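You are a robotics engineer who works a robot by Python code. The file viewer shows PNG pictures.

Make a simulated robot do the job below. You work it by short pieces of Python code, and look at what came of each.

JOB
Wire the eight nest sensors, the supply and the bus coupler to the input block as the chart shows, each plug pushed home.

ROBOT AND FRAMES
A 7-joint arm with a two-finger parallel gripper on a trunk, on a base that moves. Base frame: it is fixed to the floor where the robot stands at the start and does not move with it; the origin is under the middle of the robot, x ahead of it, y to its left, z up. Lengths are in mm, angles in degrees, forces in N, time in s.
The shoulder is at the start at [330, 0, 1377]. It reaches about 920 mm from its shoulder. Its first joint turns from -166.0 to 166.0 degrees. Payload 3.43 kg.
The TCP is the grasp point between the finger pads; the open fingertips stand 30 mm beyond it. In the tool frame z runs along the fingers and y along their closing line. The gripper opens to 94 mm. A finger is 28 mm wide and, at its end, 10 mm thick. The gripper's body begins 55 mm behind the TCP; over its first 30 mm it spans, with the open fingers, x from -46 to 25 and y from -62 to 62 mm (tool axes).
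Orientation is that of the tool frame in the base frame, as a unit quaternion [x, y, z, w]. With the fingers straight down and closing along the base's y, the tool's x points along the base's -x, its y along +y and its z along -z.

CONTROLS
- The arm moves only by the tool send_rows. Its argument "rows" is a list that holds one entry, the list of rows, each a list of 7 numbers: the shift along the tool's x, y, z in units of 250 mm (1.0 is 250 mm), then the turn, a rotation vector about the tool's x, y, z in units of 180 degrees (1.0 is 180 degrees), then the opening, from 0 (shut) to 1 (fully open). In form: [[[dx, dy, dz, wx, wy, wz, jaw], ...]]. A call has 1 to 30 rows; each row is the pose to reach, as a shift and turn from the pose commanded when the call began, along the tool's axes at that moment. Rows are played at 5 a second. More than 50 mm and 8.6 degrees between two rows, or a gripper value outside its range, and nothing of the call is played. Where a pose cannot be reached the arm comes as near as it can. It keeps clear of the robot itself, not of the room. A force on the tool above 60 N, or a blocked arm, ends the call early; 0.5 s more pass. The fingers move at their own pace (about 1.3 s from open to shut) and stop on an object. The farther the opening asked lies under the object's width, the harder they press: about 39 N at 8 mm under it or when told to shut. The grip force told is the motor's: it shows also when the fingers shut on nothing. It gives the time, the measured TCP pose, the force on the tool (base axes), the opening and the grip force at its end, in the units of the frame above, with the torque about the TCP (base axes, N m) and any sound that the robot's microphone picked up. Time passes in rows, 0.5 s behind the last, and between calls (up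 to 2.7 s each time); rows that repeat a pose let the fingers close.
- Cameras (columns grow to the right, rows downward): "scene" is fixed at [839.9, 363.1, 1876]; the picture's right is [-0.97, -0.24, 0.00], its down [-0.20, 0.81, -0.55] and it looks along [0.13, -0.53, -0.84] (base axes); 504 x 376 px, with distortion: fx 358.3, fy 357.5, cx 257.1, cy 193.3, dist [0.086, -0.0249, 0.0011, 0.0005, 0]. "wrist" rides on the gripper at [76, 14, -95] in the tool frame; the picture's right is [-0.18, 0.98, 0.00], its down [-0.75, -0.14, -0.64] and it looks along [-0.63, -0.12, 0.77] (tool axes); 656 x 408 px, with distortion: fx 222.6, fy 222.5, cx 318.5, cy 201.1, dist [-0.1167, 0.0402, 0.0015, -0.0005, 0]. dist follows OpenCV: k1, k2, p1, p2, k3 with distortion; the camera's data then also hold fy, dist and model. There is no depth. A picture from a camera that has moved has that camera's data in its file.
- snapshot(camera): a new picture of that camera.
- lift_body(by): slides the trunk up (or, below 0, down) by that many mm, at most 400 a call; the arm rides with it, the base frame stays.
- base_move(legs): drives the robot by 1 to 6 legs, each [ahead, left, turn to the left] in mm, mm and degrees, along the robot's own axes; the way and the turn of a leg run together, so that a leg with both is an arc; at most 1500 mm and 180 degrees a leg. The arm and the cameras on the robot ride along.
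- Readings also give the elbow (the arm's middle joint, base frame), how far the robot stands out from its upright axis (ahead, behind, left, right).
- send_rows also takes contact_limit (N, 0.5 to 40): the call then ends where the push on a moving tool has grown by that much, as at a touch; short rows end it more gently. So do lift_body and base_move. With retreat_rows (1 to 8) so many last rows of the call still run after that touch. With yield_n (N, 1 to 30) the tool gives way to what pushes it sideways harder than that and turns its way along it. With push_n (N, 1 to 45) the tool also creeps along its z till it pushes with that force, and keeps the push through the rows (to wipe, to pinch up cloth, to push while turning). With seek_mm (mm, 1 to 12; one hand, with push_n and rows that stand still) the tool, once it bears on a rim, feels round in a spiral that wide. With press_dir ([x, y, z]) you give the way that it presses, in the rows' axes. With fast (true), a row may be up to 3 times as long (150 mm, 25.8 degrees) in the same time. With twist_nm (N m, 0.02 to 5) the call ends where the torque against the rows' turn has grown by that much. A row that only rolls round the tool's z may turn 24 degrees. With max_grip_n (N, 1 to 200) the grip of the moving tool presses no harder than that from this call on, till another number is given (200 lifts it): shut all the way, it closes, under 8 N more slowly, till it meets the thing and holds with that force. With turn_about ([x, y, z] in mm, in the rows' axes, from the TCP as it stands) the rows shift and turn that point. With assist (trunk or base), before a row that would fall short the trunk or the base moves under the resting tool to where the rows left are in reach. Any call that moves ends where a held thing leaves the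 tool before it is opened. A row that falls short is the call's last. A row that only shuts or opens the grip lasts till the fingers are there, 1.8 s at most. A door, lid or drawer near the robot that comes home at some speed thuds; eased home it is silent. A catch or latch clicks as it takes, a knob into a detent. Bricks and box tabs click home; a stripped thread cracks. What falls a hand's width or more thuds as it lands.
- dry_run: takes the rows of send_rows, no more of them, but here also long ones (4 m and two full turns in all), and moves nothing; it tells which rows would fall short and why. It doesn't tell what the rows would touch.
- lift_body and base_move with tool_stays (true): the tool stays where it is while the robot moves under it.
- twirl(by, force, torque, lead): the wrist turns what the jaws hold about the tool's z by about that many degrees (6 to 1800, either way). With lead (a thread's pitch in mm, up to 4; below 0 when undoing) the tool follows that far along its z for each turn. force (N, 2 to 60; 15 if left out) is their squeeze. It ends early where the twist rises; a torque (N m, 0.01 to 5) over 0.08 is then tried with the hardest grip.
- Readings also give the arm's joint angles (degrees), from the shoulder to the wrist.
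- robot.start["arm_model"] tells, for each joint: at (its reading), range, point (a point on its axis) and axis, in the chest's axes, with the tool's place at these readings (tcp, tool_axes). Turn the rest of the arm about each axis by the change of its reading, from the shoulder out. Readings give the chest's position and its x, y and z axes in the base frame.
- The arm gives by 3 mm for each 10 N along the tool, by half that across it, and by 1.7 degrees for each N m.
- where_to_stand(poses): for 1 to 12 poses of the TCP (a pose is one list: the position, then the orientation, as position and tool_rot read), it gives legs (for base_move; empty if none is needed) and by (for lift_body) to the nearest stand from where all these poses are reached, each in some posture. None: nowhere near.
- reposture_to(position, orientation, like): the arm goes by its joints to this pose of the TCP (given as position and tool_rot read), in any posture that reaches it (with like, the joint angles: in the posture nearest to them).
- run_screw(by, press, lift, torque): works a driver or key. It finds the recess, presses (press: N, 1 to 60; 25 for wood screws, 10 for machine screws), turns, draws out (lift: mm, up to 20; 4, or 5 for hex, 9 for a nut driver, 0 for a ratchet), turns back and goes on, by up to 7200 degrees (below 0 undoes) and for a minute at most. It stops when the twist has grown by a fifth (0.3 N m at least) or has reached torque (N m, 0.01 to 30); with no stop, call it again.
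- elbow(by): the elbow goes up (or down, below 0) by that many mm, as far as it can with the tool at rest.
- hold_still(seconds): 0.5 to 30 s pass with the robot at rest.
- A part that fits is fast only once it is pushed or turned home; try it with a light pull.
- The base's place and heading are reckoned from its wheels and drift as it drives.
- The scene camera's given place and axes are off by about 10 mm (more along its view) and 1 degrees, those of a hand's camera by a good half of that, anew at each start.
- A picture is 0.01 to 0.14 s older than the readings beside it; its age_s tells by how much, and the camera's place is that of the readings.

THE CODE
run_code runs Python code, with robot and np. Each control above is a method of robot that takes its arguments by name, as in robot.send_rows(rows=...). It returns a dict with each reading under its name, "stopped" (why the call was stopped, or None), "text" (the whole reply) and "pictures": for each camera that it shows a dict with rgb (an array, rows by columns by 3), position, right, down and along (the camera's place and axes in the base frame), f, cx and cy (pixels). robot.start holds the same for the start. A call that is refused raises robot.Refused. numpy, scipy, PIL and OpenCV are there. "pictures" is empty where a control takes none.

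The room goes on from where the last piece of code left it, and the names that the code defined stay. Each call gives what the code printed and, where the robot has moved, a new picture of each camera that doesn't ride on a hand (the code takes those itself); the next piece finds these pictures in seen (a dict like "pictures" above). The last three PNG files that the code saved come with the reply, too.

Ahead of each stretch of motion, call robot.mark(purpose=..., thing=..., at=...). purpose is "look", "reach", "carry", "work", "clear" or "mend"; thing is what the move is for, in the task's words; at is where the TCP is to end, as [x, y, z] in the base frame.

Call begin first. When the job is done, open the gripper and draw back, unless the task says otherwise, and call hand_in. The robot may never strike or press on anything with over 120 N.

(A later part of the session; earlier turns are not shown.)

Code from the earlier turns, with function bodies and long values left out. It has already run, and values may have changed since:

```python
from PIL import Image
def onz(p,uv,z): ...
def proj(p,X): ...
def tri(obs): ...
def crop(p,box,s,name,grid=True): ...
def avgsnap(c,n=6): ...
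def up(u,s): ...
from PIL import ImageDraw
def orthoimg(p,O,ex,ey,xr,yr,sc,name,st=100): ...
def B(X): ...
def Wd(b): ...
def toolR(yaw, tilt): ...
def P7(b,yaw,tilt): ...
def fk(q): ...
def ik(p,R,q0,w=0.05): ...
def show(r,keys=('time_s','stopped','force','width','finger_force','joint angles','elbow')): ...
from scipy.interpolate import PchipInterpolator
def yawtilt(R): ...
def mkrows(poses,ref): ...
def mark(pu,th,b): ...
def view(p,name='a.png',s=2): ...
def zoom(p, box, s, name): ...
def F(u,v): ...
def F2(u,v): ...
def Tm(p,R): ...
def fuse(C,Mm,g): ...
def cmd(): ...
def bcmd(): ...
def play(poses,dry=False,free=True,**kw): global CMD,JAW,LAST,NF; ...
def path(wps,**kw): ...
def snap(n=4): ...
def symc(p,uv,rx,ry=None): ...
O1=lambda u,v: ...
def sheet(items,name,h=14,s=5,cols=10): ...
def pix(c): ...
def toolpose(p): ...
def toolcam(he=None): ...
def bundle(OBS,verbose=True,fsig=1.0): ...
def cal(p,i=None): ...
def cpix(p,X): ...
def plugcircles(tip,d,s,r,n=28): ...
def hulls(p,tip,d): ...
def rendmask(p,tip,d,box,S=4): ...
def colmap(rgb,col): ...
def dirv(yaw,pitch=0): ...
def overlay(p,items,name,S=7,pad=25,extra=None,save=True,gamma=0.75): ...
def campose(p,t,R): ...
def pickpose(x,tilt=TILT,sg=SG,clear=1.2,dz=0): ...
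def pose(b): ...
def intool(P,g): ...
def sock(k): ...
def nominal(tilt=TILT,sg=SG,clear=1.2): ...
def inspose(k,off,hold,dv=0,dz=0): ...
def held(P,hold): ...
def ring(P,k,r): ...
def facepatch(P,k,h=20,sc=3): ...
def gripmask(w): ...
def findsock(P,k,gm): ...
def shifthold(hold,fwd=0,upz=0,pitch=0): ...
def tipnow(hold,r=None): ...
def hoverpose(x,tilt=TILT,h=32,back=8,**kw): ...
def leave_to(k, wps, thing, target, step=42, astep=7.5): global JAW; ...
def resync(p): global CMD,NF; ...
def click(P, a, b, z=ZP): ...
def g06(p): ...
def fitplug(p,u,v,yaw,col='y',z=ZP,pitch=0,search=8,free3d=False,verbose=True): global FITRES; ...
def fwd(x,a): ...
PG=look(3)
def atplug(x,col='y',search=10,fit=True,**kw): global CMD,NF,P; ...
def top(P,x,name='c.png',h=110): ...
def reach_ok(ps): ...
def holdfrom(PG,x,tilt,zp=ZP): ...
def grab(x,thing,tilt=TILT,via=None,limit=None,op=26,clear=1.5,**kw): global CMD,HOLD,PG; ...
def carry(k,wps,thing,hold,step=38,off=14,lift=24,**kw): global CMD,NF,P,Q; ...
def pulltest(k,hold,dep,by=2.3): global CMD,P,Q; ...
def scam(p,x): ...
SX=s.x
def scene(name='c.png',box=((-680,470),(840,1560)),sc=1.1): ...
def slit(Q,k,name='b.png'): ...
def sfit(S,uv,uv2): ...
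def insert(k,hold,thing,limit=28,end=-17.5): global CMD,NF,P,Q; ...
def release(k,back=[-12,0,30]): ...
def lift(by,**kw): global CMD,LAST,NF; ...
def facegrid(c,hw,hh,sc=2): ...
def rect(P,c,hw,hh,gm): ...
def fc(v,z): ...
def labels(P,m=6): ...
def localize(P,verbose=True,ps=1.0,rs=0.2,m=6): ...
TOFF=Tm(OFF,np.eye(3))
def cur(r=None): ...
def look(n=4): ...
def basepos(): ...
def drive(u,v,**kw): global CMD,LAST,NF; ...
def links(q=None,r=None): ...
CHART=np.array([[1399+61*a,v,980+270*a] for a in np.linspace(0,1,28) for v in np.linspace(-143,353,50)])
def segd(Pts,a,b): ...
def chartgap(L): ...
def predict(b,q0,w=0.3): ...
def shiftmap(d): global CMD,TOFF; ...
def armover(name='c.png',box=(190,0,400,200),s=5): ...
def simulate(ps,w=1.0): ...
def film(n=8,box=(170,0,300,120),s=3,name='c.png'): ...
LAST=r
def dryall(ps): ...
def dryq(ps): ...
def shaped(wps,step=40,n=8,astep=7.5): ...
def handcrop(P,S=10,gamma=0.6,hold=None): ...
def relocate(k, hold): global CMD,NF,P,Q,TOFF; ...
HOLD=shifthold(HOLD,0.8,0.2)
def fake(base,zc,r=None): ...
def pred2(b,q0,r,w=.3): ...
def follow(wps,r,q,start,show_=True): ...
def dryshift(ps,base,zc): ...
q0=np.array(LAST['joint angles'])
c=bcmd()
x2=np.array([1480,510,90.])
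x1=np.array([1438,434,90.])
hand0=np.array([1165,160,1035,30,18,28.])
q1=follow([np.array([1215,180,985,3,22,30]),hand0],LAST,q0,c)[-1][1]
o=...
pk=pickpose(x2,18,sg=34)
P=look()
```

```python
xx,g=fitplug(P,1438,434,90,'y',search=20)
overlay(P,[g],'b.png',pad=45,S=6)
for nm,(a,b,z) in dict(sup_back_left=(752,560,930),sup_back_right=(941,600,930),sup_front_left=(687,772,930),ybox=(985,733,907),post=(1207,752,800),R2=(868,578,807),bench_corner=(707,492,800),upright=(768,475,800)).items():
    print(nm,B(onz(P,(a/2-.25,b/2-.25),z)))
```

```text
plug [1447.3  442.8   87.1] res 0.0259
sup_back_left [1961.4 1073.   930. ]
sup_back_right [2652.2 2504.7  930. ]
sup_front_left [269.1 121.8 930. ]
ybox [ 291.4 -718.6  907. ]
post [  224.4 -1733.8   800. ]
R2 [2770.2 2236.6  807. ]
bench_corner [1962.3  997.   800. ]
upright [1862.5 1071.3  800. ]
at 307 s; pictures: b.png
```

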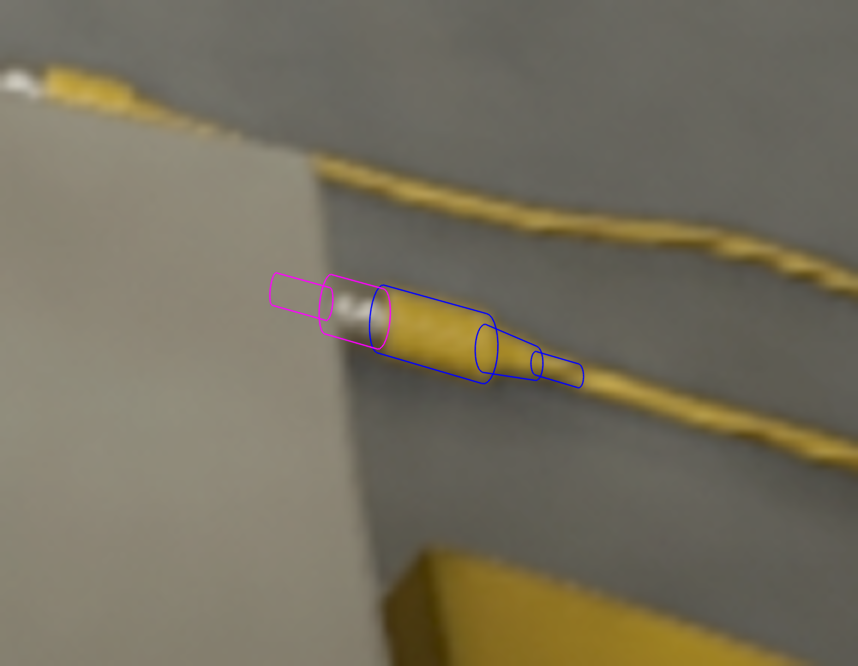

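```python
for nm,(a,b,z) in dict(sup_back_left=(752,560,930),sup_back_right=(941,600,930),sup_front_left=(687,772,930),ybox=(985,733,907),post=(1207,752,800),R2=(868,578,807),bench_corner=(707,492,800),upright=(768,475,800)).items():
    print(nm,B(onz(P,F2(a,b),z)))
```

```text
sup_back_left [1388.   594.1  930. ]
sup_back_right [1388.9  508.5  930. ]
sup_front_left [1293.2  595.4  930. ]
ybox [1347.7  490.4  907. ]
post [1434.8  337.   800. ]
R2 [1494.9  517.5  807. ]
bench_corner [1562.9  670.7  800. ]
upright [1605.5  617.   800. ]
at 307 s; pictures: none, as the robot has not moved
```

```python
shiftmap([-9.5,-8,0])
x=np.array([1483,509,90.]);h=hoverpose(x,18,h=38,back=4,sg=34)
wps=[np.array([1425,570,1015,62,18,28]),np.r_[h+[-6,14,70,-5,0],26],np.r_[h,26]]
o=follow(wps,LAST,np.array(LAST['joint angles']),bcmd());ps=path(wps,step=38)
if reach_ok(ps) and min(a[3] for a in o)>35:
    mark('reach','rear lead for N8 to X4',pickpose(x,18,sg=34));r=play(ps)
    x=atplug(x,'y',search=12);print(chartgap(links()),links())
```

```text
end [1483.  495.  872.   90.   18.] [  39.   61. -103.   70.   82.  -58.  -58.] err 0.0 min gap 44.5 elbow [1194.  318. 1217.] side [1449.  484. 1084.]
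 meas-cmd [-1.4  1.5 -1.1] [-0.09, 0.11, -0.08]
bench [1497.9  503.4  870.3] {'time_s': 309.8, 'stopped': None, 'force': [-1.0, -0.8, 0.0], 'width': 25.8, 'finger_force': 0.0, 'joint angles': [36.2, 69.3, -116.7, 70.5, 94.3, -47.6, -56.3], 'elbow': [1268.8, -154.6, 1257.5]}
   ["joints allow a turn about the tool's z of: [250.0, -110.0]"]
plug [1481.   511.    88.8] res 0.0281
44.2 {'elbow': array([1221.3,  318.9, 1258.6]), 'fore': array([1308.7,  352.1, 1197.2]), 'side': array([1447. ,  485.1, 1082.1]), 'wrist': array([1482.6,  433.7, 1065.6]), 'cap': array([1427.7,  512.9, 1091. ]), 'cap2': array([1501.9,  405.9, 1056.7]), 'tcp': array([1483.3,  496.8,  870.6])}
at 310 s; pictures: scene, a.png, b.png
```

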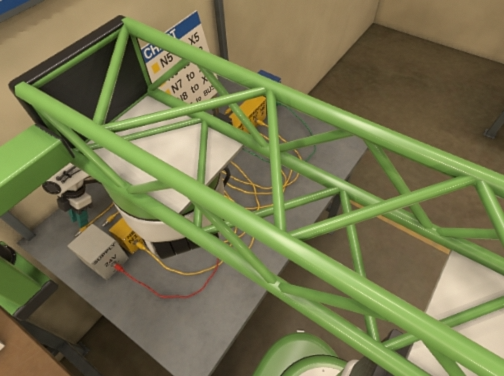

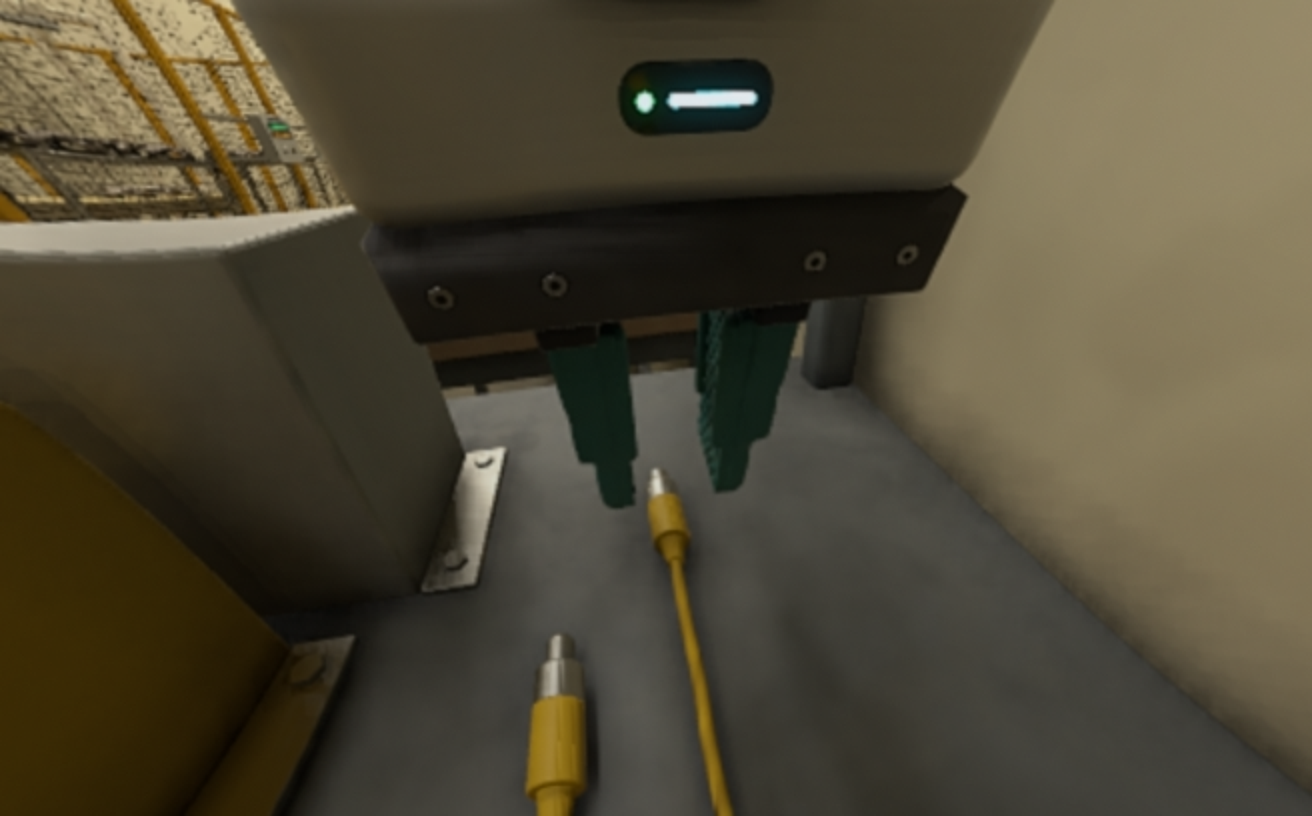

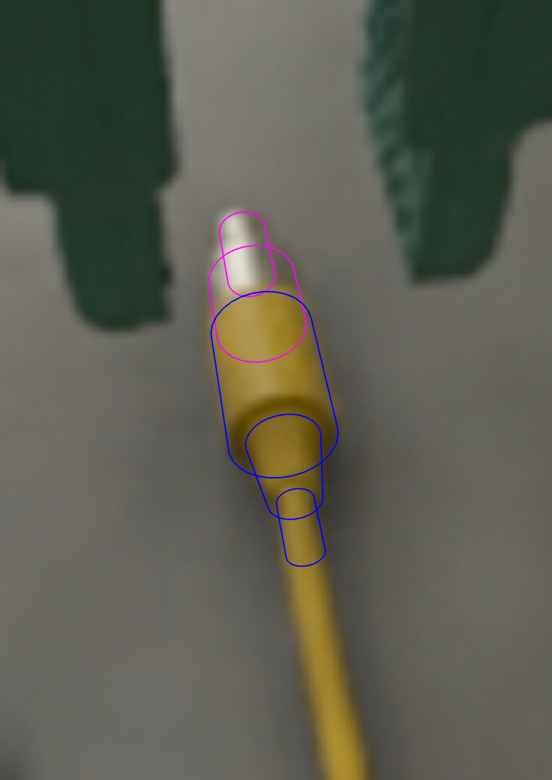

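```python
ok=grab(x,'rear lead for N8 to X4',tilt=18,limit=10,sg=34);print(ok)
Image.fromarray(handcrop(PG,hold=HOLD)).save('b.png')
print(HOLD, inspose('X4',14,HOLD),chartgap(links()))
```

```text
meas-cmd [ 1.2 -2.   0.8] [0.12, 0.01, -0.15]
bench [1498.3  505.9  834.5] {'time_s': 312.5, 'stopped': None, 'force': [0.3, -0.9, 0.0], 'width': 13.0, 'finger_force': 39.1, 'joint angles': [33.1, 65.0, -116.0, 62.8, 95.4, -46.1, -59.9], 'elbow': [1278.3, -131.6, 1235.5]}
   ["joints allow a turn about the tool's z of: [250.0, -110.0]"]
hold vs nominal: fwd 5.6 up -0.8 tilt 18.1
True
(array([-33.6,   0. ,  40.2]), array([-1. ,  0. ,  0.3])) [1224.9   26.4  932.8    0.2   18.1] 48.5
at 313 s; pictures: scene, b.png
```

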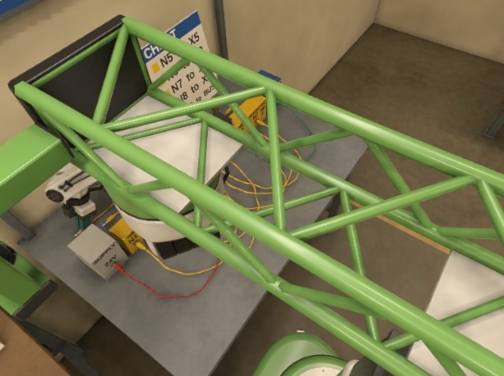

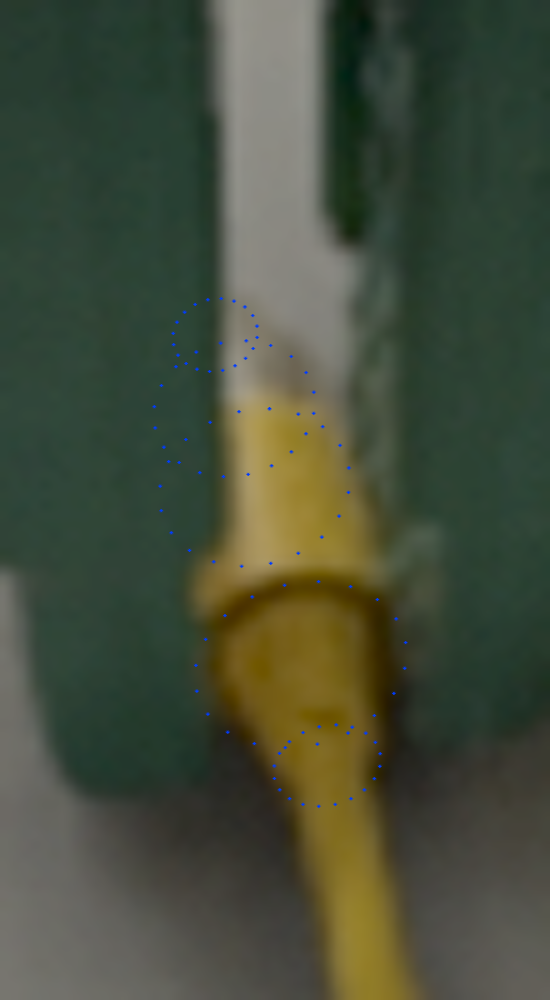

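```python
HOLD=shifthold(HOLD,0.8,0.3)
c=bcmd();print(c)
w2=[np.r_[c[:3]+[3,12,40],c[3:5],0],np.array([1497,548,960,76,20,0]),np.array([1500,565,1080,50,34,0]),np.array([1492,568,1230,28,58,0]),np.array([1482,564,1370,20,80,0])]
ps=path(w2,step=38,ease=False)
tail=[(1480,562,1402,85),(1478,561,1426,88),(1477,560,1443,90),(1476,558,1455,90),(1475,552,1462,90),(1475,538,1467,90),(1475,516,1471,90),(1475,490,1473,90),(1475,468,1474,90),(1475,455,1475,90),(1475,450,1475,90)]
ps+=[pose([a,b,z,20,t,0]) for a,b,z,t in tail]
print(len(ps),dryq(ps))
q=np.array(LAST['joint angles']);g=[]
for p,R,w in ps:
    q,e=pred2(np.r_[B(p),yawtilt(R)],q,LAST);L=links(q);g.append((chartgap(L),round(segd(CHART,L['elbow'],L['fore'])-55)))
print(g,q,L)
ps_ext=ps
```

```text
[1481.   500.8  834.5   88.8   18.     0. ]
27 OK
[(np.float64(53.4), 82), (np.float64(59.7), 85), (np.float64(67.7), 90), (np.float64(75.6), 99), (np.float64(70.0), 111), (np.float64(63.5), 123), (np.float64(58.8), 136), (np.float64(58.4), 149), (np.float64(67.1), 161), (np.float64(83.9), 172), (np.float64(106.1), 181), (np.float64(131.3), 187), (np.float64(143.3), 190), (np.float64(156.4), 191), (np.float64(171.4), 190), (np.float64(187.5), 189), (np.float64(196.9), 187), (np.float64(195.7), 185), (np.float64(194.5), 183), (np.float64(194.4), 183), (np.float64(196.2), 185), (np.float64(200.3), 191), (np.float64(206.8), 201), (np.float64(210.4), 213), (np.float64(203.4), 224), (np.float64(200.5), 231), (np.float64(199.2), 234)] [ 65.1  63.2 -67.8 132.6  25.3 -51.1  44.7] {'elbow': array([1100. ,  199.1, 1251.4]), 'fore': array([1176.4,  260.1, 1305.8]), 'side': array([1266.6,  423.1, 1429.6]), 'wrist': array([1282.3,  379.9, 1475. ]), 'cap': array([1258.1,  446.5, 1405. ]), 'cap2': array([1290.9,  356.5, 1499.6]), 'tcp': array([1475.,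  450., 1475.])}
at 313 s; pictures: scene
```

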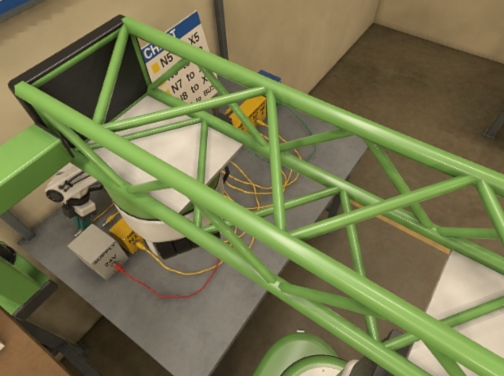

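```python
mark('carry','rear lead out from behind the chart',[1475,450,1475])
r=play(ps_ext)
S=scam(avgsnap('scene',4),SX);crop(S,(30,120,190,280),6,'c.png',grid=False)
P=look();Image.fromarray(np.hstack([handcrop(PG,hold=HOLD),handcrop(P,hold=HOLD)])).save('b.png');print(links())
```

```text
meas-cmd [-2.7 -2.4 -0.7] [-0.08, 0.07, 0.1]
bench [1488.5  454.4 1473.7] {'time_s': 318.3, 'stopped': None, 'force': [0.7, 0.1, 0.6], 'width': 13.0, 'finger_force': 39.1, 'joint angles': [70.9, 72.3, -76.5, 131.9, 19.5, -43.9, 57.7], 'elbow': [1080.9, -245.2, 1298.9]}
   ["joints allow a turn about the tool's z of: [260.0, -170.0]"]
{'elbow': array([1077.8,  165.6, 1301.8]), 'fore': array([1160.9,  231.2, 1337.7]), 'side': array([1268.2,  409.4, 1420.1]), 'wrist': array([1279.8,  377.1, 1474.9]), 'cap': array([1261.9,  426.9, 1390.5]), 'cap2': array([1286. ,  359.6, 1504.5]), 'tcp': array([1472.7,  446.4, 1474.9])}
at 321 s; pictures: scene, c.png, b.png
```

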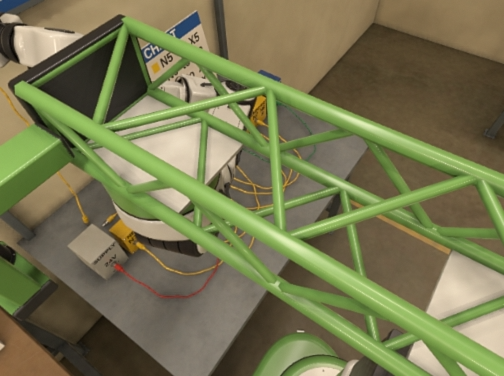

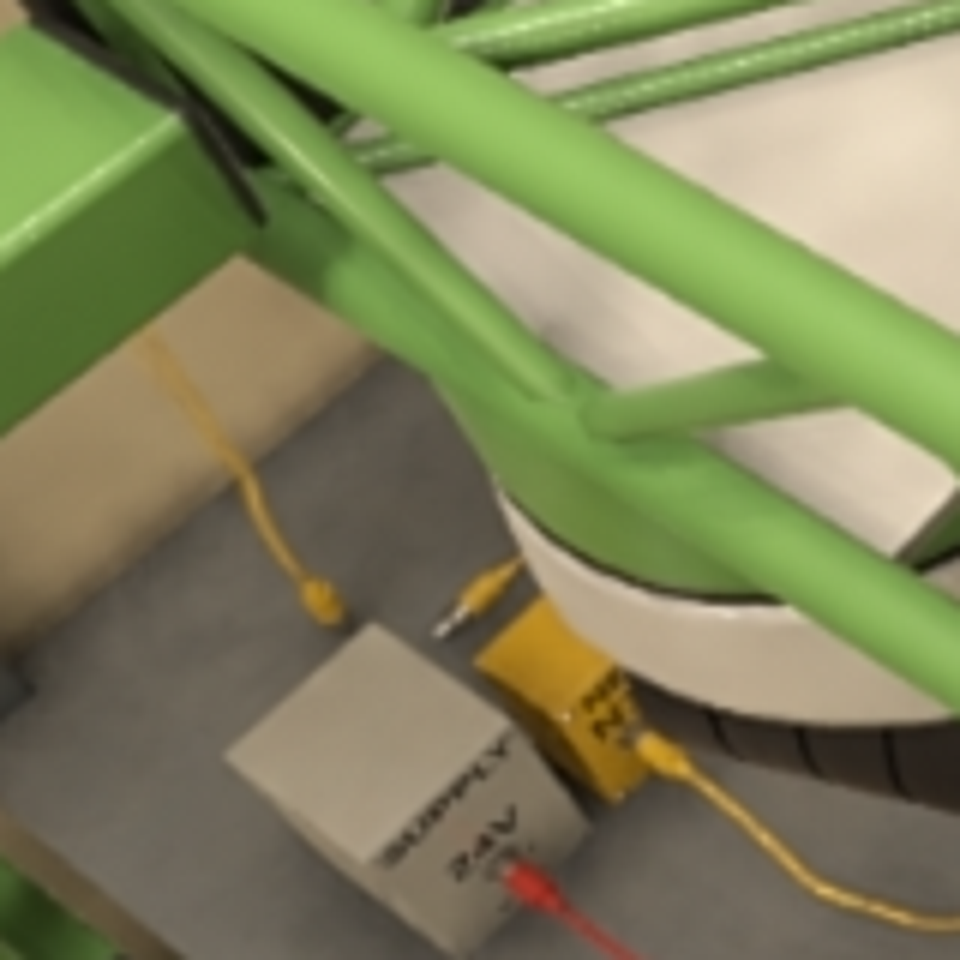

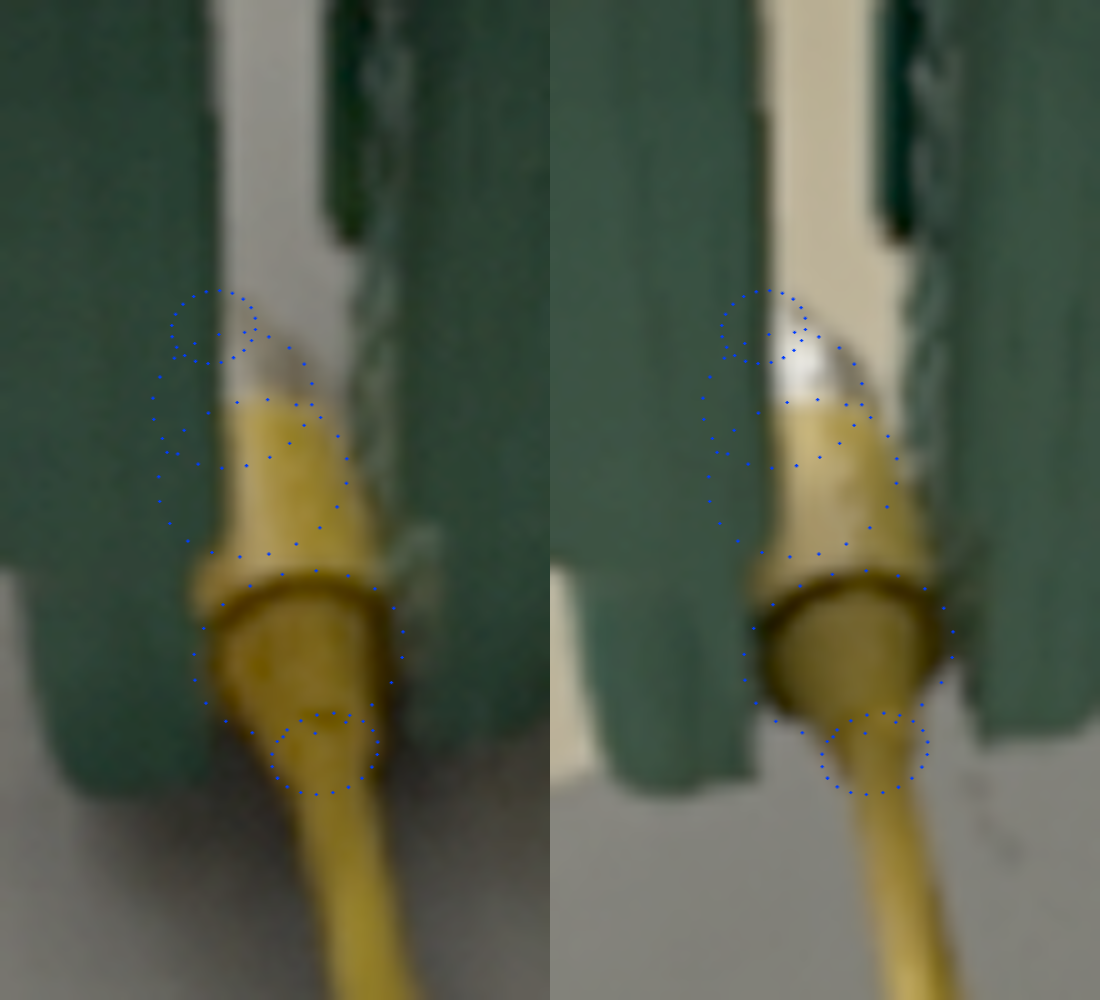

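```python
def hangpt(b,t0):
    # rough place of the hanging lead under the hand
    el=np.radians(b[4]-t0);return np.array(b[:2])+(30*np.sin(np.radians(b[4]))-70*np.cos(el)**2-10*np.cos(el))*np.array([np.cos(np.radians(b[3])),np.sin(np.radians(b[3]))])
def cablegap(o,t0):
    g=[]
    for b,q,e,cg,L in o:
        h=hangpt(b,t0);line=np.c_[np.tile(h,(30,1)),np.linspace(max(b[2]-678,805),b[2]-80,30)]
        g.append((round(min(segd(line,L['elbow'],L['fore'])-55,segd(line,L['fore'],L['side'])-42)),round(np.min(np.linalg.norm(line[:,None]-CHART[None],axis=2)))))
    return np.min(g,axis=0)
c=bcmd();print(c)
wc=[np.array([1468,446,1560,22,89,0]),np.array([1425,432,1636,25,87,0]),np.array([1300,405,1645,32,82,0]),np.array([1195,300,1640,40,74,0]),np.array([1140,90,1615,42,66,0]),np.array([1050,-170,1560,40,60,0]),np.array([975,-305,1495,40,56,0]),np.array([968,-321,1456,40,56,0])]
pre=inspose('X4',25,HOLD)
wl=[np.array([972,-255,1436,40,54,0]),np.array([990,-130,1310,40,42,0]),np.array([1045,-30,1165,32,24,0]),np.array([1125,18,1035,14,18,0]),np.r_[pre+[-25,0,8,0,0],0],np.r_[pre,0]]
for base in ((409,160),(409,220),(380,180)):
    r=fake(base,1406);q,e=pred2(c,LAST['joint angles'],r);print(base,q.round(),e)
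    o=follow(wc,r,q,c);print('  ',cablegap(o,18),dryshift(path(wc),base,1406))
    o2=follow(wl,r,o[-1][1],wc[-1]);print('  ',cablegap(o2,18),dryshift(path(wc+wl),base,1406))
    n8=np.r_[inspose('N8',-17,HOLD),0];n8[4]=22
    print('   N8',dryshift(path([np.r_[1200,0,1100,0,22,0],n8],step=60),base,1406))
```

```text
[1474.5  449.6 1474.9   20.    90.     0. ]
(409, 160) [ 13.  80. -75.  80.  -1. -46.  72.] 0.10234504043624265
 end [ 968. -321. 1456.   40.   56.] [ 107.   83.  -42.   79.  127. -106.  -47.] err 0.0 min gap 201.3 elbow [ 660. -199. 1390.] side [ 830. -379. 1610.]
   [185  79] OK
 end [1213.   26.  932.    0.   18.] [  79.   49. -108.  106.   35.  -73.   38.] err 0.1 min gap 175.4 elbow [ 831.  -94. 1154.] side [1112.   77. 1115.]
   [200 287] OK
   N8 OK
(409, 220) [ 21.  78. -74.  86.   2. -45.  69.] 0.08467222132038045
 end [ 968. -321. 1456.   40.   56.] [ 101.   90.  -45.   56.  124. -111.  -60.] err 0.0 min gap 205.1 elbow [ 701. -145. 1437.] side [ 841. -385. 1617.]
   [186  79] OK
 end [1213.   26.  932.    0.   18.] [  82.   51. -105.  102.   39.  -70.   30.] err 0.0 min gap 175.4 elbow [ 817.  -47. 1164.] side [1119.   82. 1117.]
   [200 287] OK
   N8 [1439.   15.  872.    0.   22.](row 19: the arm is stretched; short by 16.0 mm and 0.0 degrees; the l
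(380, 180) [ 13.  80. -74.  74.   1. -40.  71.] 0.1176534881617982
 end [ 968. -321. 1456.   40.   56.] [ 102.   86.  -43.   71.  124. -106.  -51.] err 0.0 min gap 203.4 elbow [ 662. -185. 1406.] side [ 833. -381. 1612.]
   [185  79] OK
 end [1213.   26.  932.    0.   18.] [  74.   51. -104.  100.   39.  -70.   35.] err 0.0 min gap 175.4 elbow [ 825.  -76. 1166.] side [1114.   79. 1116.]
   [202 287] OK
   N8 [1468.   55.  872.    0.   22.](row 19: the arm is stretched; short by 10.0 mm and 0.0 degrees; the l
at 321 s; pictures: scene
```

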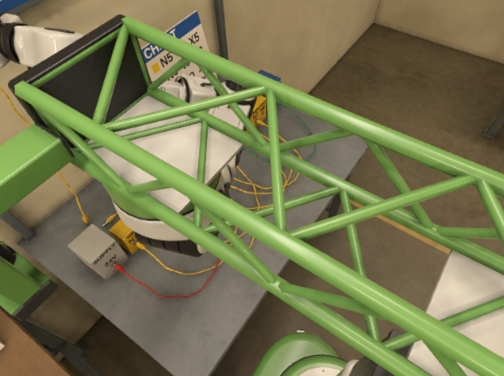

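```python
mark('carry','rear lead for N8 to X4',c)
r=drive(413,168,tool_stays=True)
print(bcmd(),links())
fr=film(8,box=(0,0,180,270),s=2)
```

```text
bench [1489.3  448.6 1473.5] {'time_s': 328.3, 'stopped': None, 'force': [-0.5, -0.2, -0.3], 'width': 13.0, 'finger_force': 38.6, 'joint angles': [14.5, 77.4, -73.1, 82.3, -1.7, -46.7, 70.1], 'elbow': [1082.3, -299.3, 1339.7]}
base (array([410. , 160.9]), np.float64(1.1623023283225713)) chest [ 756.4  175.5 1408.7]
[1473.1  441.9 1474.1   20.1   90.2    0. ] {'elbow': array([1103.7,  117.3, 1339.2]), 'fore': array([1180.5,  196.8, 1356.1]), 'side': array([1271.7,  393.1, 1412.4]), 'wrist': array([1278.8,  372.4, 1473.2]), 'cap': array([1267.9,  404.3, 1379.4]), 'cap2': array([1282.6,  361.2, 1506.1]), 'tcp': array([1471.3,  442.7, 1474.8])}
[None, None, None, None, None, None, None, None]
at 328 s; pictures: scene, c.png
```

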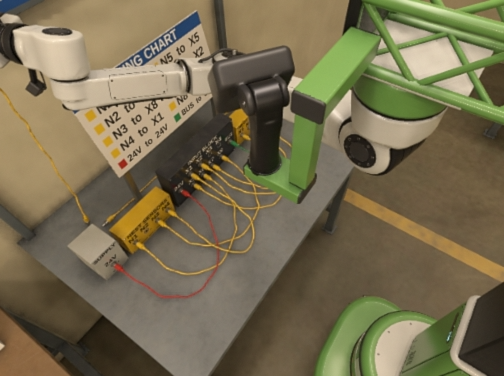

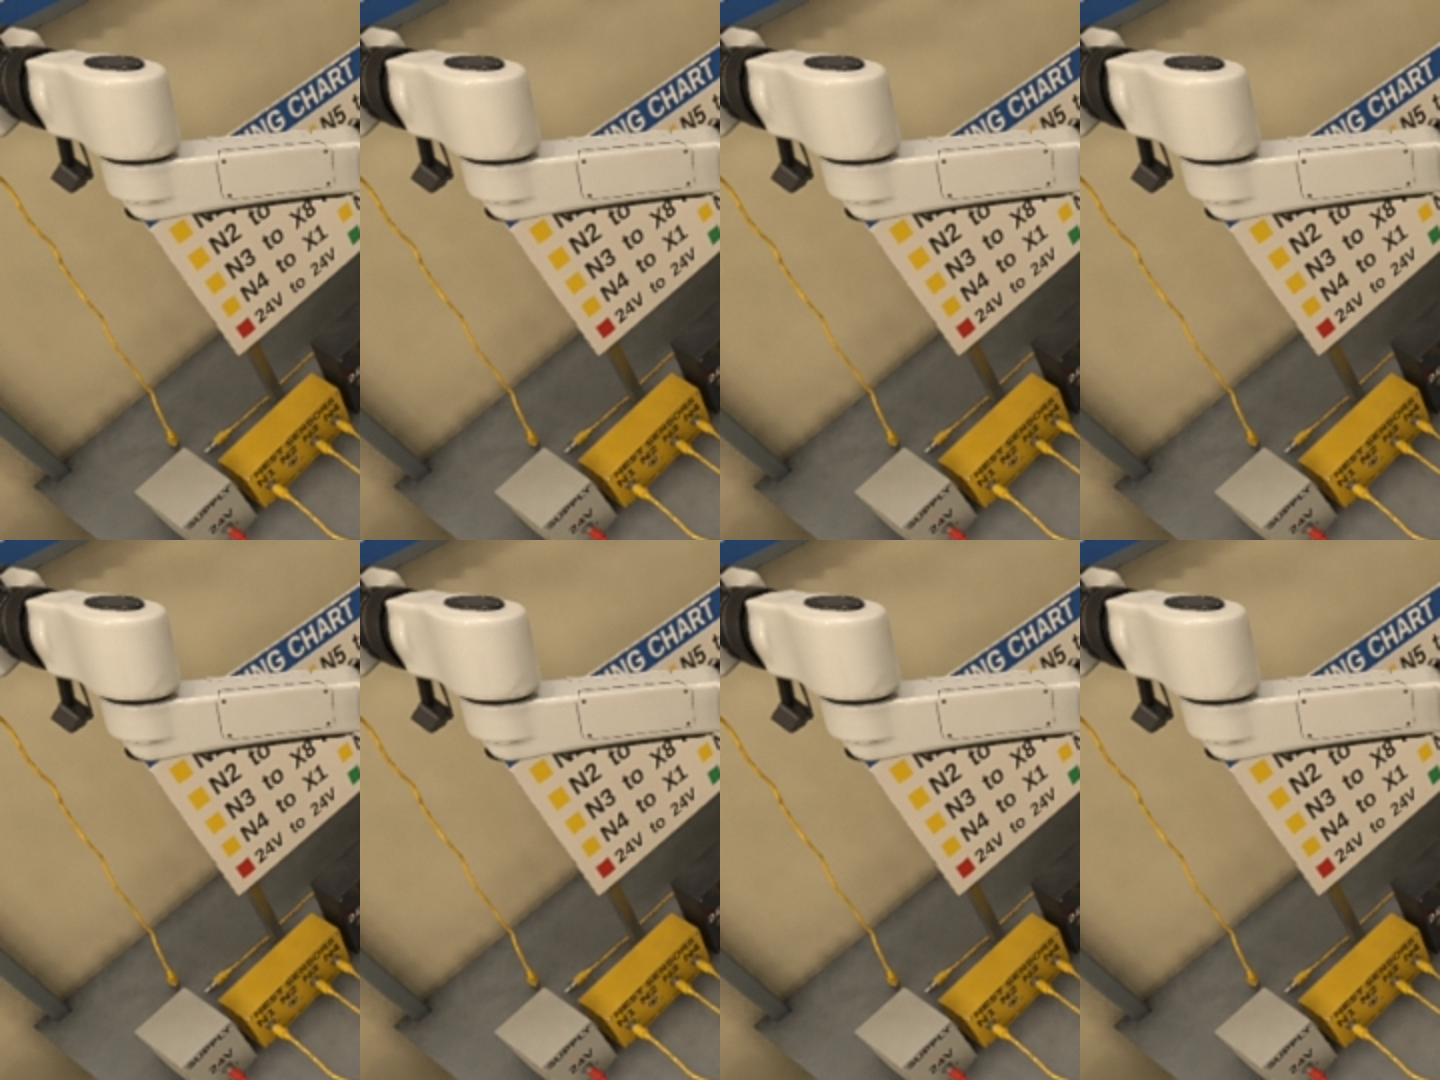

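```python
S=scam(avgsnap('scene',5),SX);im=crop(S,(0,60,150,260),6,'c.png',grid=False);d=ImageDraw.Draw(im)
c=bcmd();h=hangpt(c,18);print(h)
for z in range(800,1480,50):
    a=(proj(S,Wd([h[0],h[1],z]))[0]-[0,60]+.5)*6;d.ellipse([a[0]-3,a[1]-3,a[0]+3,a[1]+3],outline=(255,0,255))
L=links();a=(proj(S,Wd(L['wrist']))[0]-[0,60]+.5)*6
im.save('c.png');print(B(onz(S,(86.2,219.5),833)))
```

```text
[1492.2  448.9]
[1476.2  486.1  833. ]
at 328 s; pictures: c.png
```

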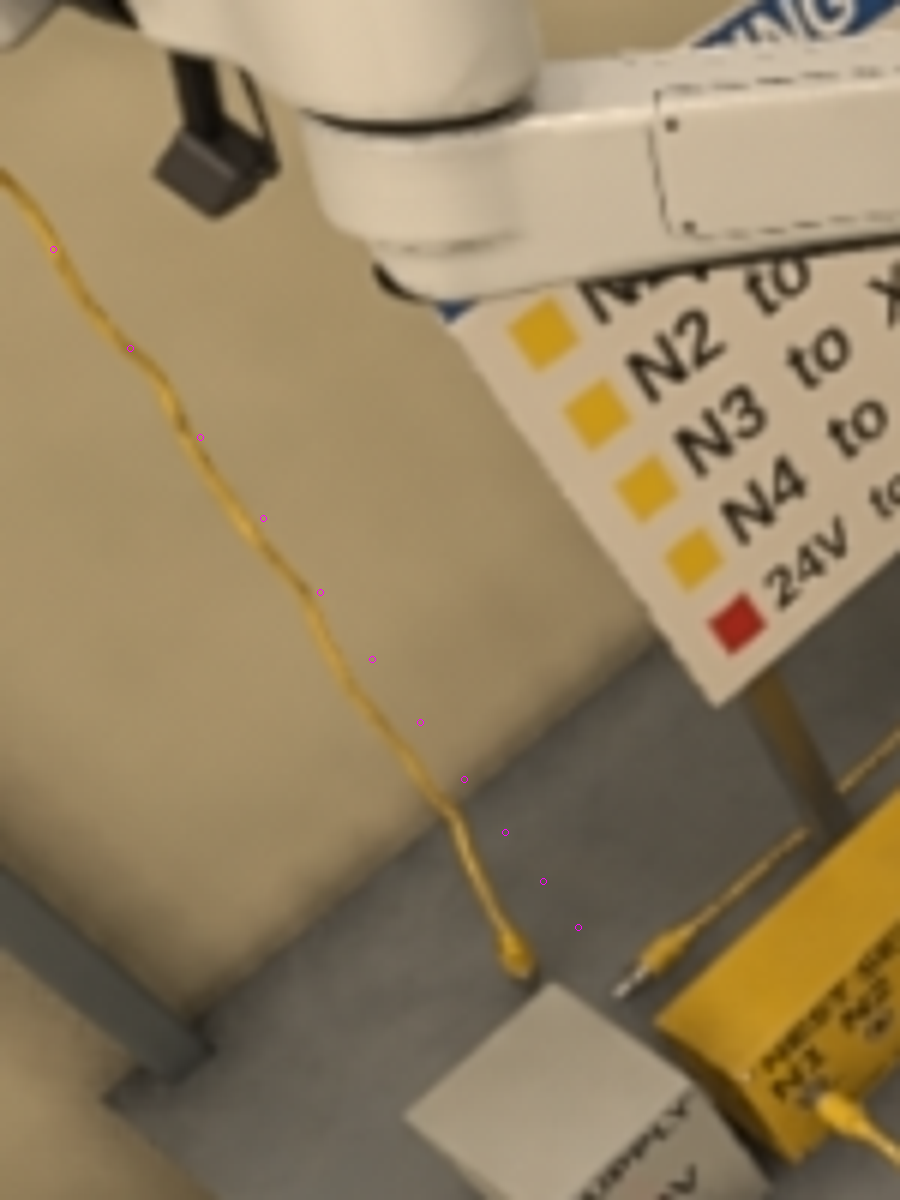

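```python
def swingfree(start,xy,zs,yaws,tilts,N=30,n=8):
    # level part smoothed over one swing period; height and angles as functions of the row's share
    A=np.vstack([start[:2]]+xy);k=np.r_[0,np.cumsum(np.linalg.norm(np.diff(A,axis=0),axis=1))];f=PchipInterpolator(k,A)
    D=f(np.linspace(0,k[-1],500));s=np.r_[0,np.cumsum(np.linalg.norm(np.diff(D,axis=0),axis=1))];m=N-n+1
    R_=np.c_[[np.interp(np.arange(1,m+1)/m*s[-1],s,D[:,i]) for i in (0,1)]].T
    R_=np.vstack([np.tile(A[0],(n-1,1)),R_,np.tile(A[-1],(n-1,1))]);H=np.array([np.convolve(R_[:,i],np.ones(n)/n,'valid') for i in (0,1)]).T
    g=lambda a,s0:PchipInterpolator([0]+[i for i,_ in a],[s0]+[v for _,v in a])(np.arange(1,N+1))
    return np.c_[H,g(zs,start[2]),g(yaws,start[3]),g(tilts,start[4]),np.zeros(N)]
c=bcmd();st=c+[-13,30,1,0,0,0]
Bs=swingfree(st,[[1380,440],[1280,400],[1190,290],[1135,80],[1050,-170],[968,-321]],[(2,1520),(5,1615),(8,1642),(15,1635),(20,1590),(26,1500),(30,1456)],[(10,28),(18,40),(30,40)],[(6,88),(14,74),(22,60),(30,56)])
print(np.round(np.c_[Bs[:,:5],np.r_[0,np.linalg.norm(np.diff(Bs[:,:3],axis=0),axis=1)],[hangpt(b,18) for b in Bs]]).astype(int))
ps=[pose(b) for b in Bs];print(dryq(ps))
```

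```text
[[1455  470 1496   21   90    0 1474  477]
 [1445  466 1520   21   90   27 1464  473]
 [1430  460 1553   22   90   37 1448  467]
 [1410  452 1590   22   89   43 1428  460]
 [1385  442 1615   23   89   37 1403  449]
 [1357  427 1628   24   88   35 1373  435]
 [1325  409 1638   25   87   38 1341  416]
 [1291  385 1642   26   86   42 1306  392]
 [1260  359 1642   27   84   41 1273  365]
 [1233  329 1641   28   82   40 1244  334]
 [1210  295 1641   29   80   41 1218  300]
 [1191  259 1640   31   78   41 1196  262]
 [1174  220 1638   33   76   42 1178  222]
 [1161  179 1637   35   74   43 1162  180]
 [1148  138 1635   37   72   43 1147  137]
 [1137   97 1631   39   70   43 1133   94]
 [1125   55 1623   40   68   44 1119   50]
 [1113   14 1613   40   66   44 1105    7]
 [1100  -27 1602   40   64   45 1090  -36]
 [1086  -68 1590   40   62   45 1074  -79]
 [1071 -108 1577   40   61   45 1057 -120]
 [1055 -148 1562   40   60   46 1039 -161]
 [1037 -187 1546   40   59   46 1021 -201]
 [1021 -221 1530   40   58   41 1004 -236]
 [1007 -250 1514   40   58   36  989 -265]
 [ 995 -274 1500   40   57   30  976 -290]
 [ 984 -293 1488   40   57   25  965 -309]
 [ 976 -307 1476   40   56   20  956 -324]
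 [ 971 -316 1466   40   56   15  951 -333]
 [ 968 -321 1456   40   56   11  948 -338]]
OK
at 328 s; pictures: scene
```

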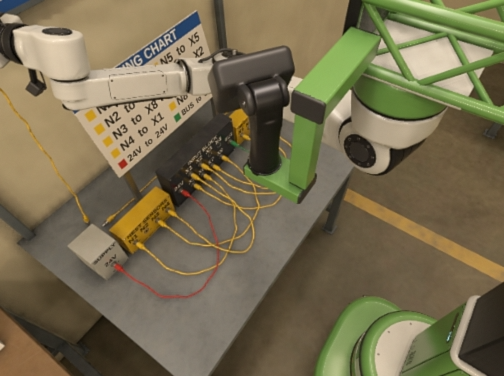

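```python
Bs[-3:,2]-=[2,4,6];ps=[pose(b) for b in Bs]
mark('carry','rear lead for N8 to X4',Bs[-1])
r=play([pose(c+(st-c)*a) for a in (.3,.75,1)],free=False)
r=play(ps,free=False)
S=scene(box=((-200,470),(840,1340)),sc=1.6);print(links())
```

```text
meas-cmd [-0.9 -0.1 -0.5] [0.02, -0.17, -0.16]
bench [1475.4  478.5 1474. ] {'time_s': 329.5, 'stopped': None, 'force': [-1.1, 0.0, -0.7], 'width': 13.0, 'finger_force': 39.0, 'joint angles': [11.0, 77.2, -72.6, 81.9, -3.1, -49.5, 70.6], 'elbow': [1094.6, -278.2, 1337.4]}
   ["joints allow a turn about the tool's z of: [210.0, -140.0]"]
 meas-cmd [-1.3  0.1 -1.9] [0.08, -0.01, -0.18]
bench [ 980.7 -312.7 1447.5] {'time_s': 336.0, 'stopped': None, 'force': [-0.1, 0.8, -0.4], 'width': 13.0, 'finger_force': 38.7, 'joint angles': [108.5, 82.9, -44.1, 79.6, 127.4, -104.8, -48.0], 'elbow': [553.4, -421.2, 1386.1]}
   ["joints allow a turn about the tool's z of: [240.0, -130.0]"]
{'elbow': array([ 655.6, -197.2, 1388.2]), 'fore': array([ 700.8, -278.5, 1450.3]), 'side': array([ 829.1, -381.1, 1602.1]), 'wrist': array([ 836.1, -431.5, 1562.1]), 'cap': array([ 825.3, -353.9, 1623.7]), 'cap2': array([ 839.9, -458.7, 1540.5]), 'tcp': array([ 967. , -322.5, 1448. ])}
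at 337 s; pictures: scene, c.png
```

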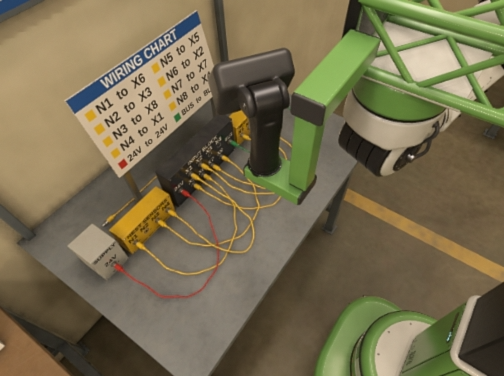

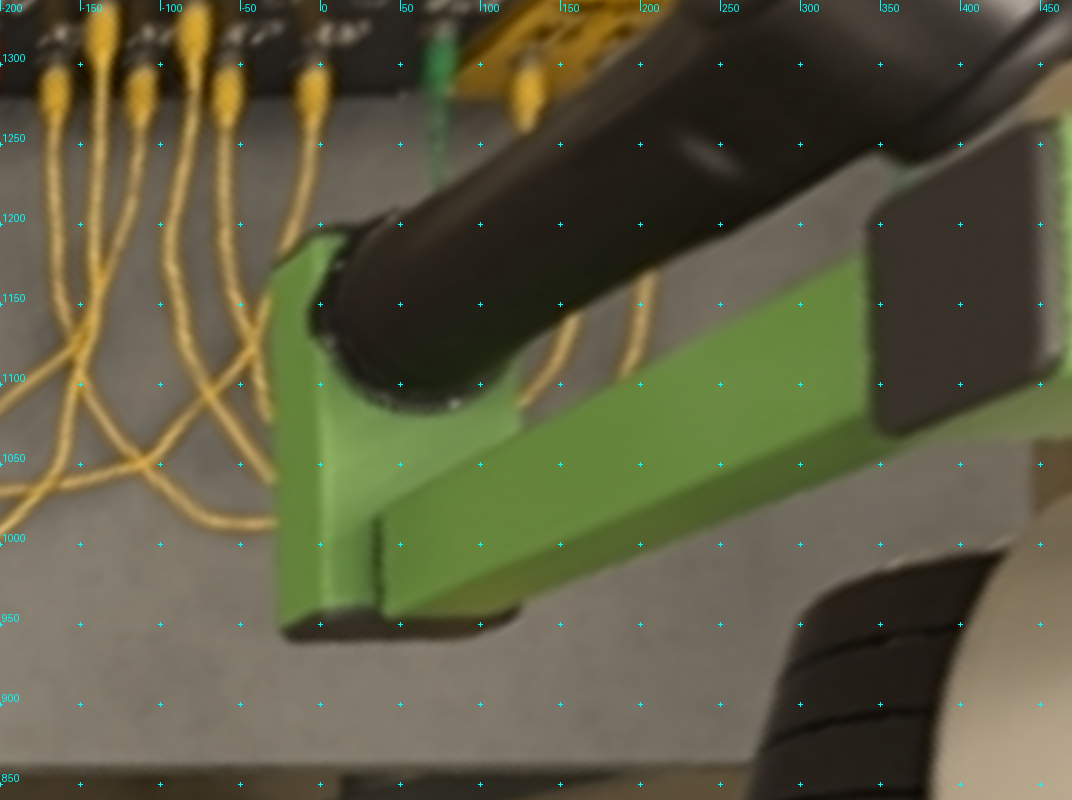

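```python
pre=inspose('X4',25,HOLD)
wl=[np.array([970,-255,1432,40,54,0]),np.array([985,-125,1305,40,42,0]),np.array([1040,-22,1160,32,24,0]),np.array([1122,22,1035,14,18,0]),np.r_[pre+[-25,0,8,0,0],0],np.r_[pre,0]]
ps=path(wl,step=36);print(len(ps))
if reach_ok(ps):
    mark('carry','rear lead to X4',pre);r=play(ps);relocate('X4',HOLD);S=scene(box=((-200,470),(840,1340)),sc=1.6)
```

```text
22
DRY 22 would fall short: row 12, 13 (row 12: joint 4, 6 at its end (1 is at the shoulder); short by 24.0 mm and 3.0 degrees; another posture of the arm reaches the last pose; with assist the robot looks for a place from which the rows are in reach)
at 337 s; pictures: scene
```

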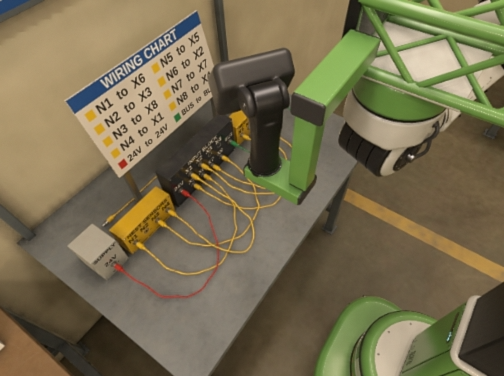

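```python
wl=[np.array([970,-255,1432,40,54,0]),np.array([988,-135,1305,40,40,0]),np.array([1052,-35,1160,34,19,0]),np.array([1130,18,1035,15,16,0]),np.r_[pre+[-25,0,8,0,0],0],np.r_[pre,0]]
ps=path(wl,step=36);print(len(ps))
if reach_ok(ps):
    mark('carry','rear lead to X4',pre);r=play(ps);relocate('X4',HOLD);S=scene(box=((-200,470),(840,1340)),sc=1.6)
```

```text
22
 meas-cmd [-0.   0.2 -1.7] [-0.03, 0.12, -0.03]
bench [1228.1   34.1  930.1] {'time_s': 342.9, 'stopped': None, 'force': [0.6, -0.4, -0.2], 'width': 13.0, 'finger_force': 38.4, 'joint angles': [80.8, 41.9, -103.2, 105.5, 31.4, -77.3, 31.1], 'elbow': [754.2, -359.6, 1128.7]}
   ["joints allow a turn about the tool's z of: [170.0, -260.0]"]
 located by ['I24', 'X1', 'X6', 'N5', 'N6', 'tR1', 'tR2'] [] fix [2.07, 6.92, 0.68, 0.05, 0.02, 0.26] rms px 0.06
tip-socket [-22.7   7.   -1.2] (np.float64(0.37483091756512515), np.float64(17.89833585925902))
at 343 s; pictures: scene, a.png, b.png, c.png
```

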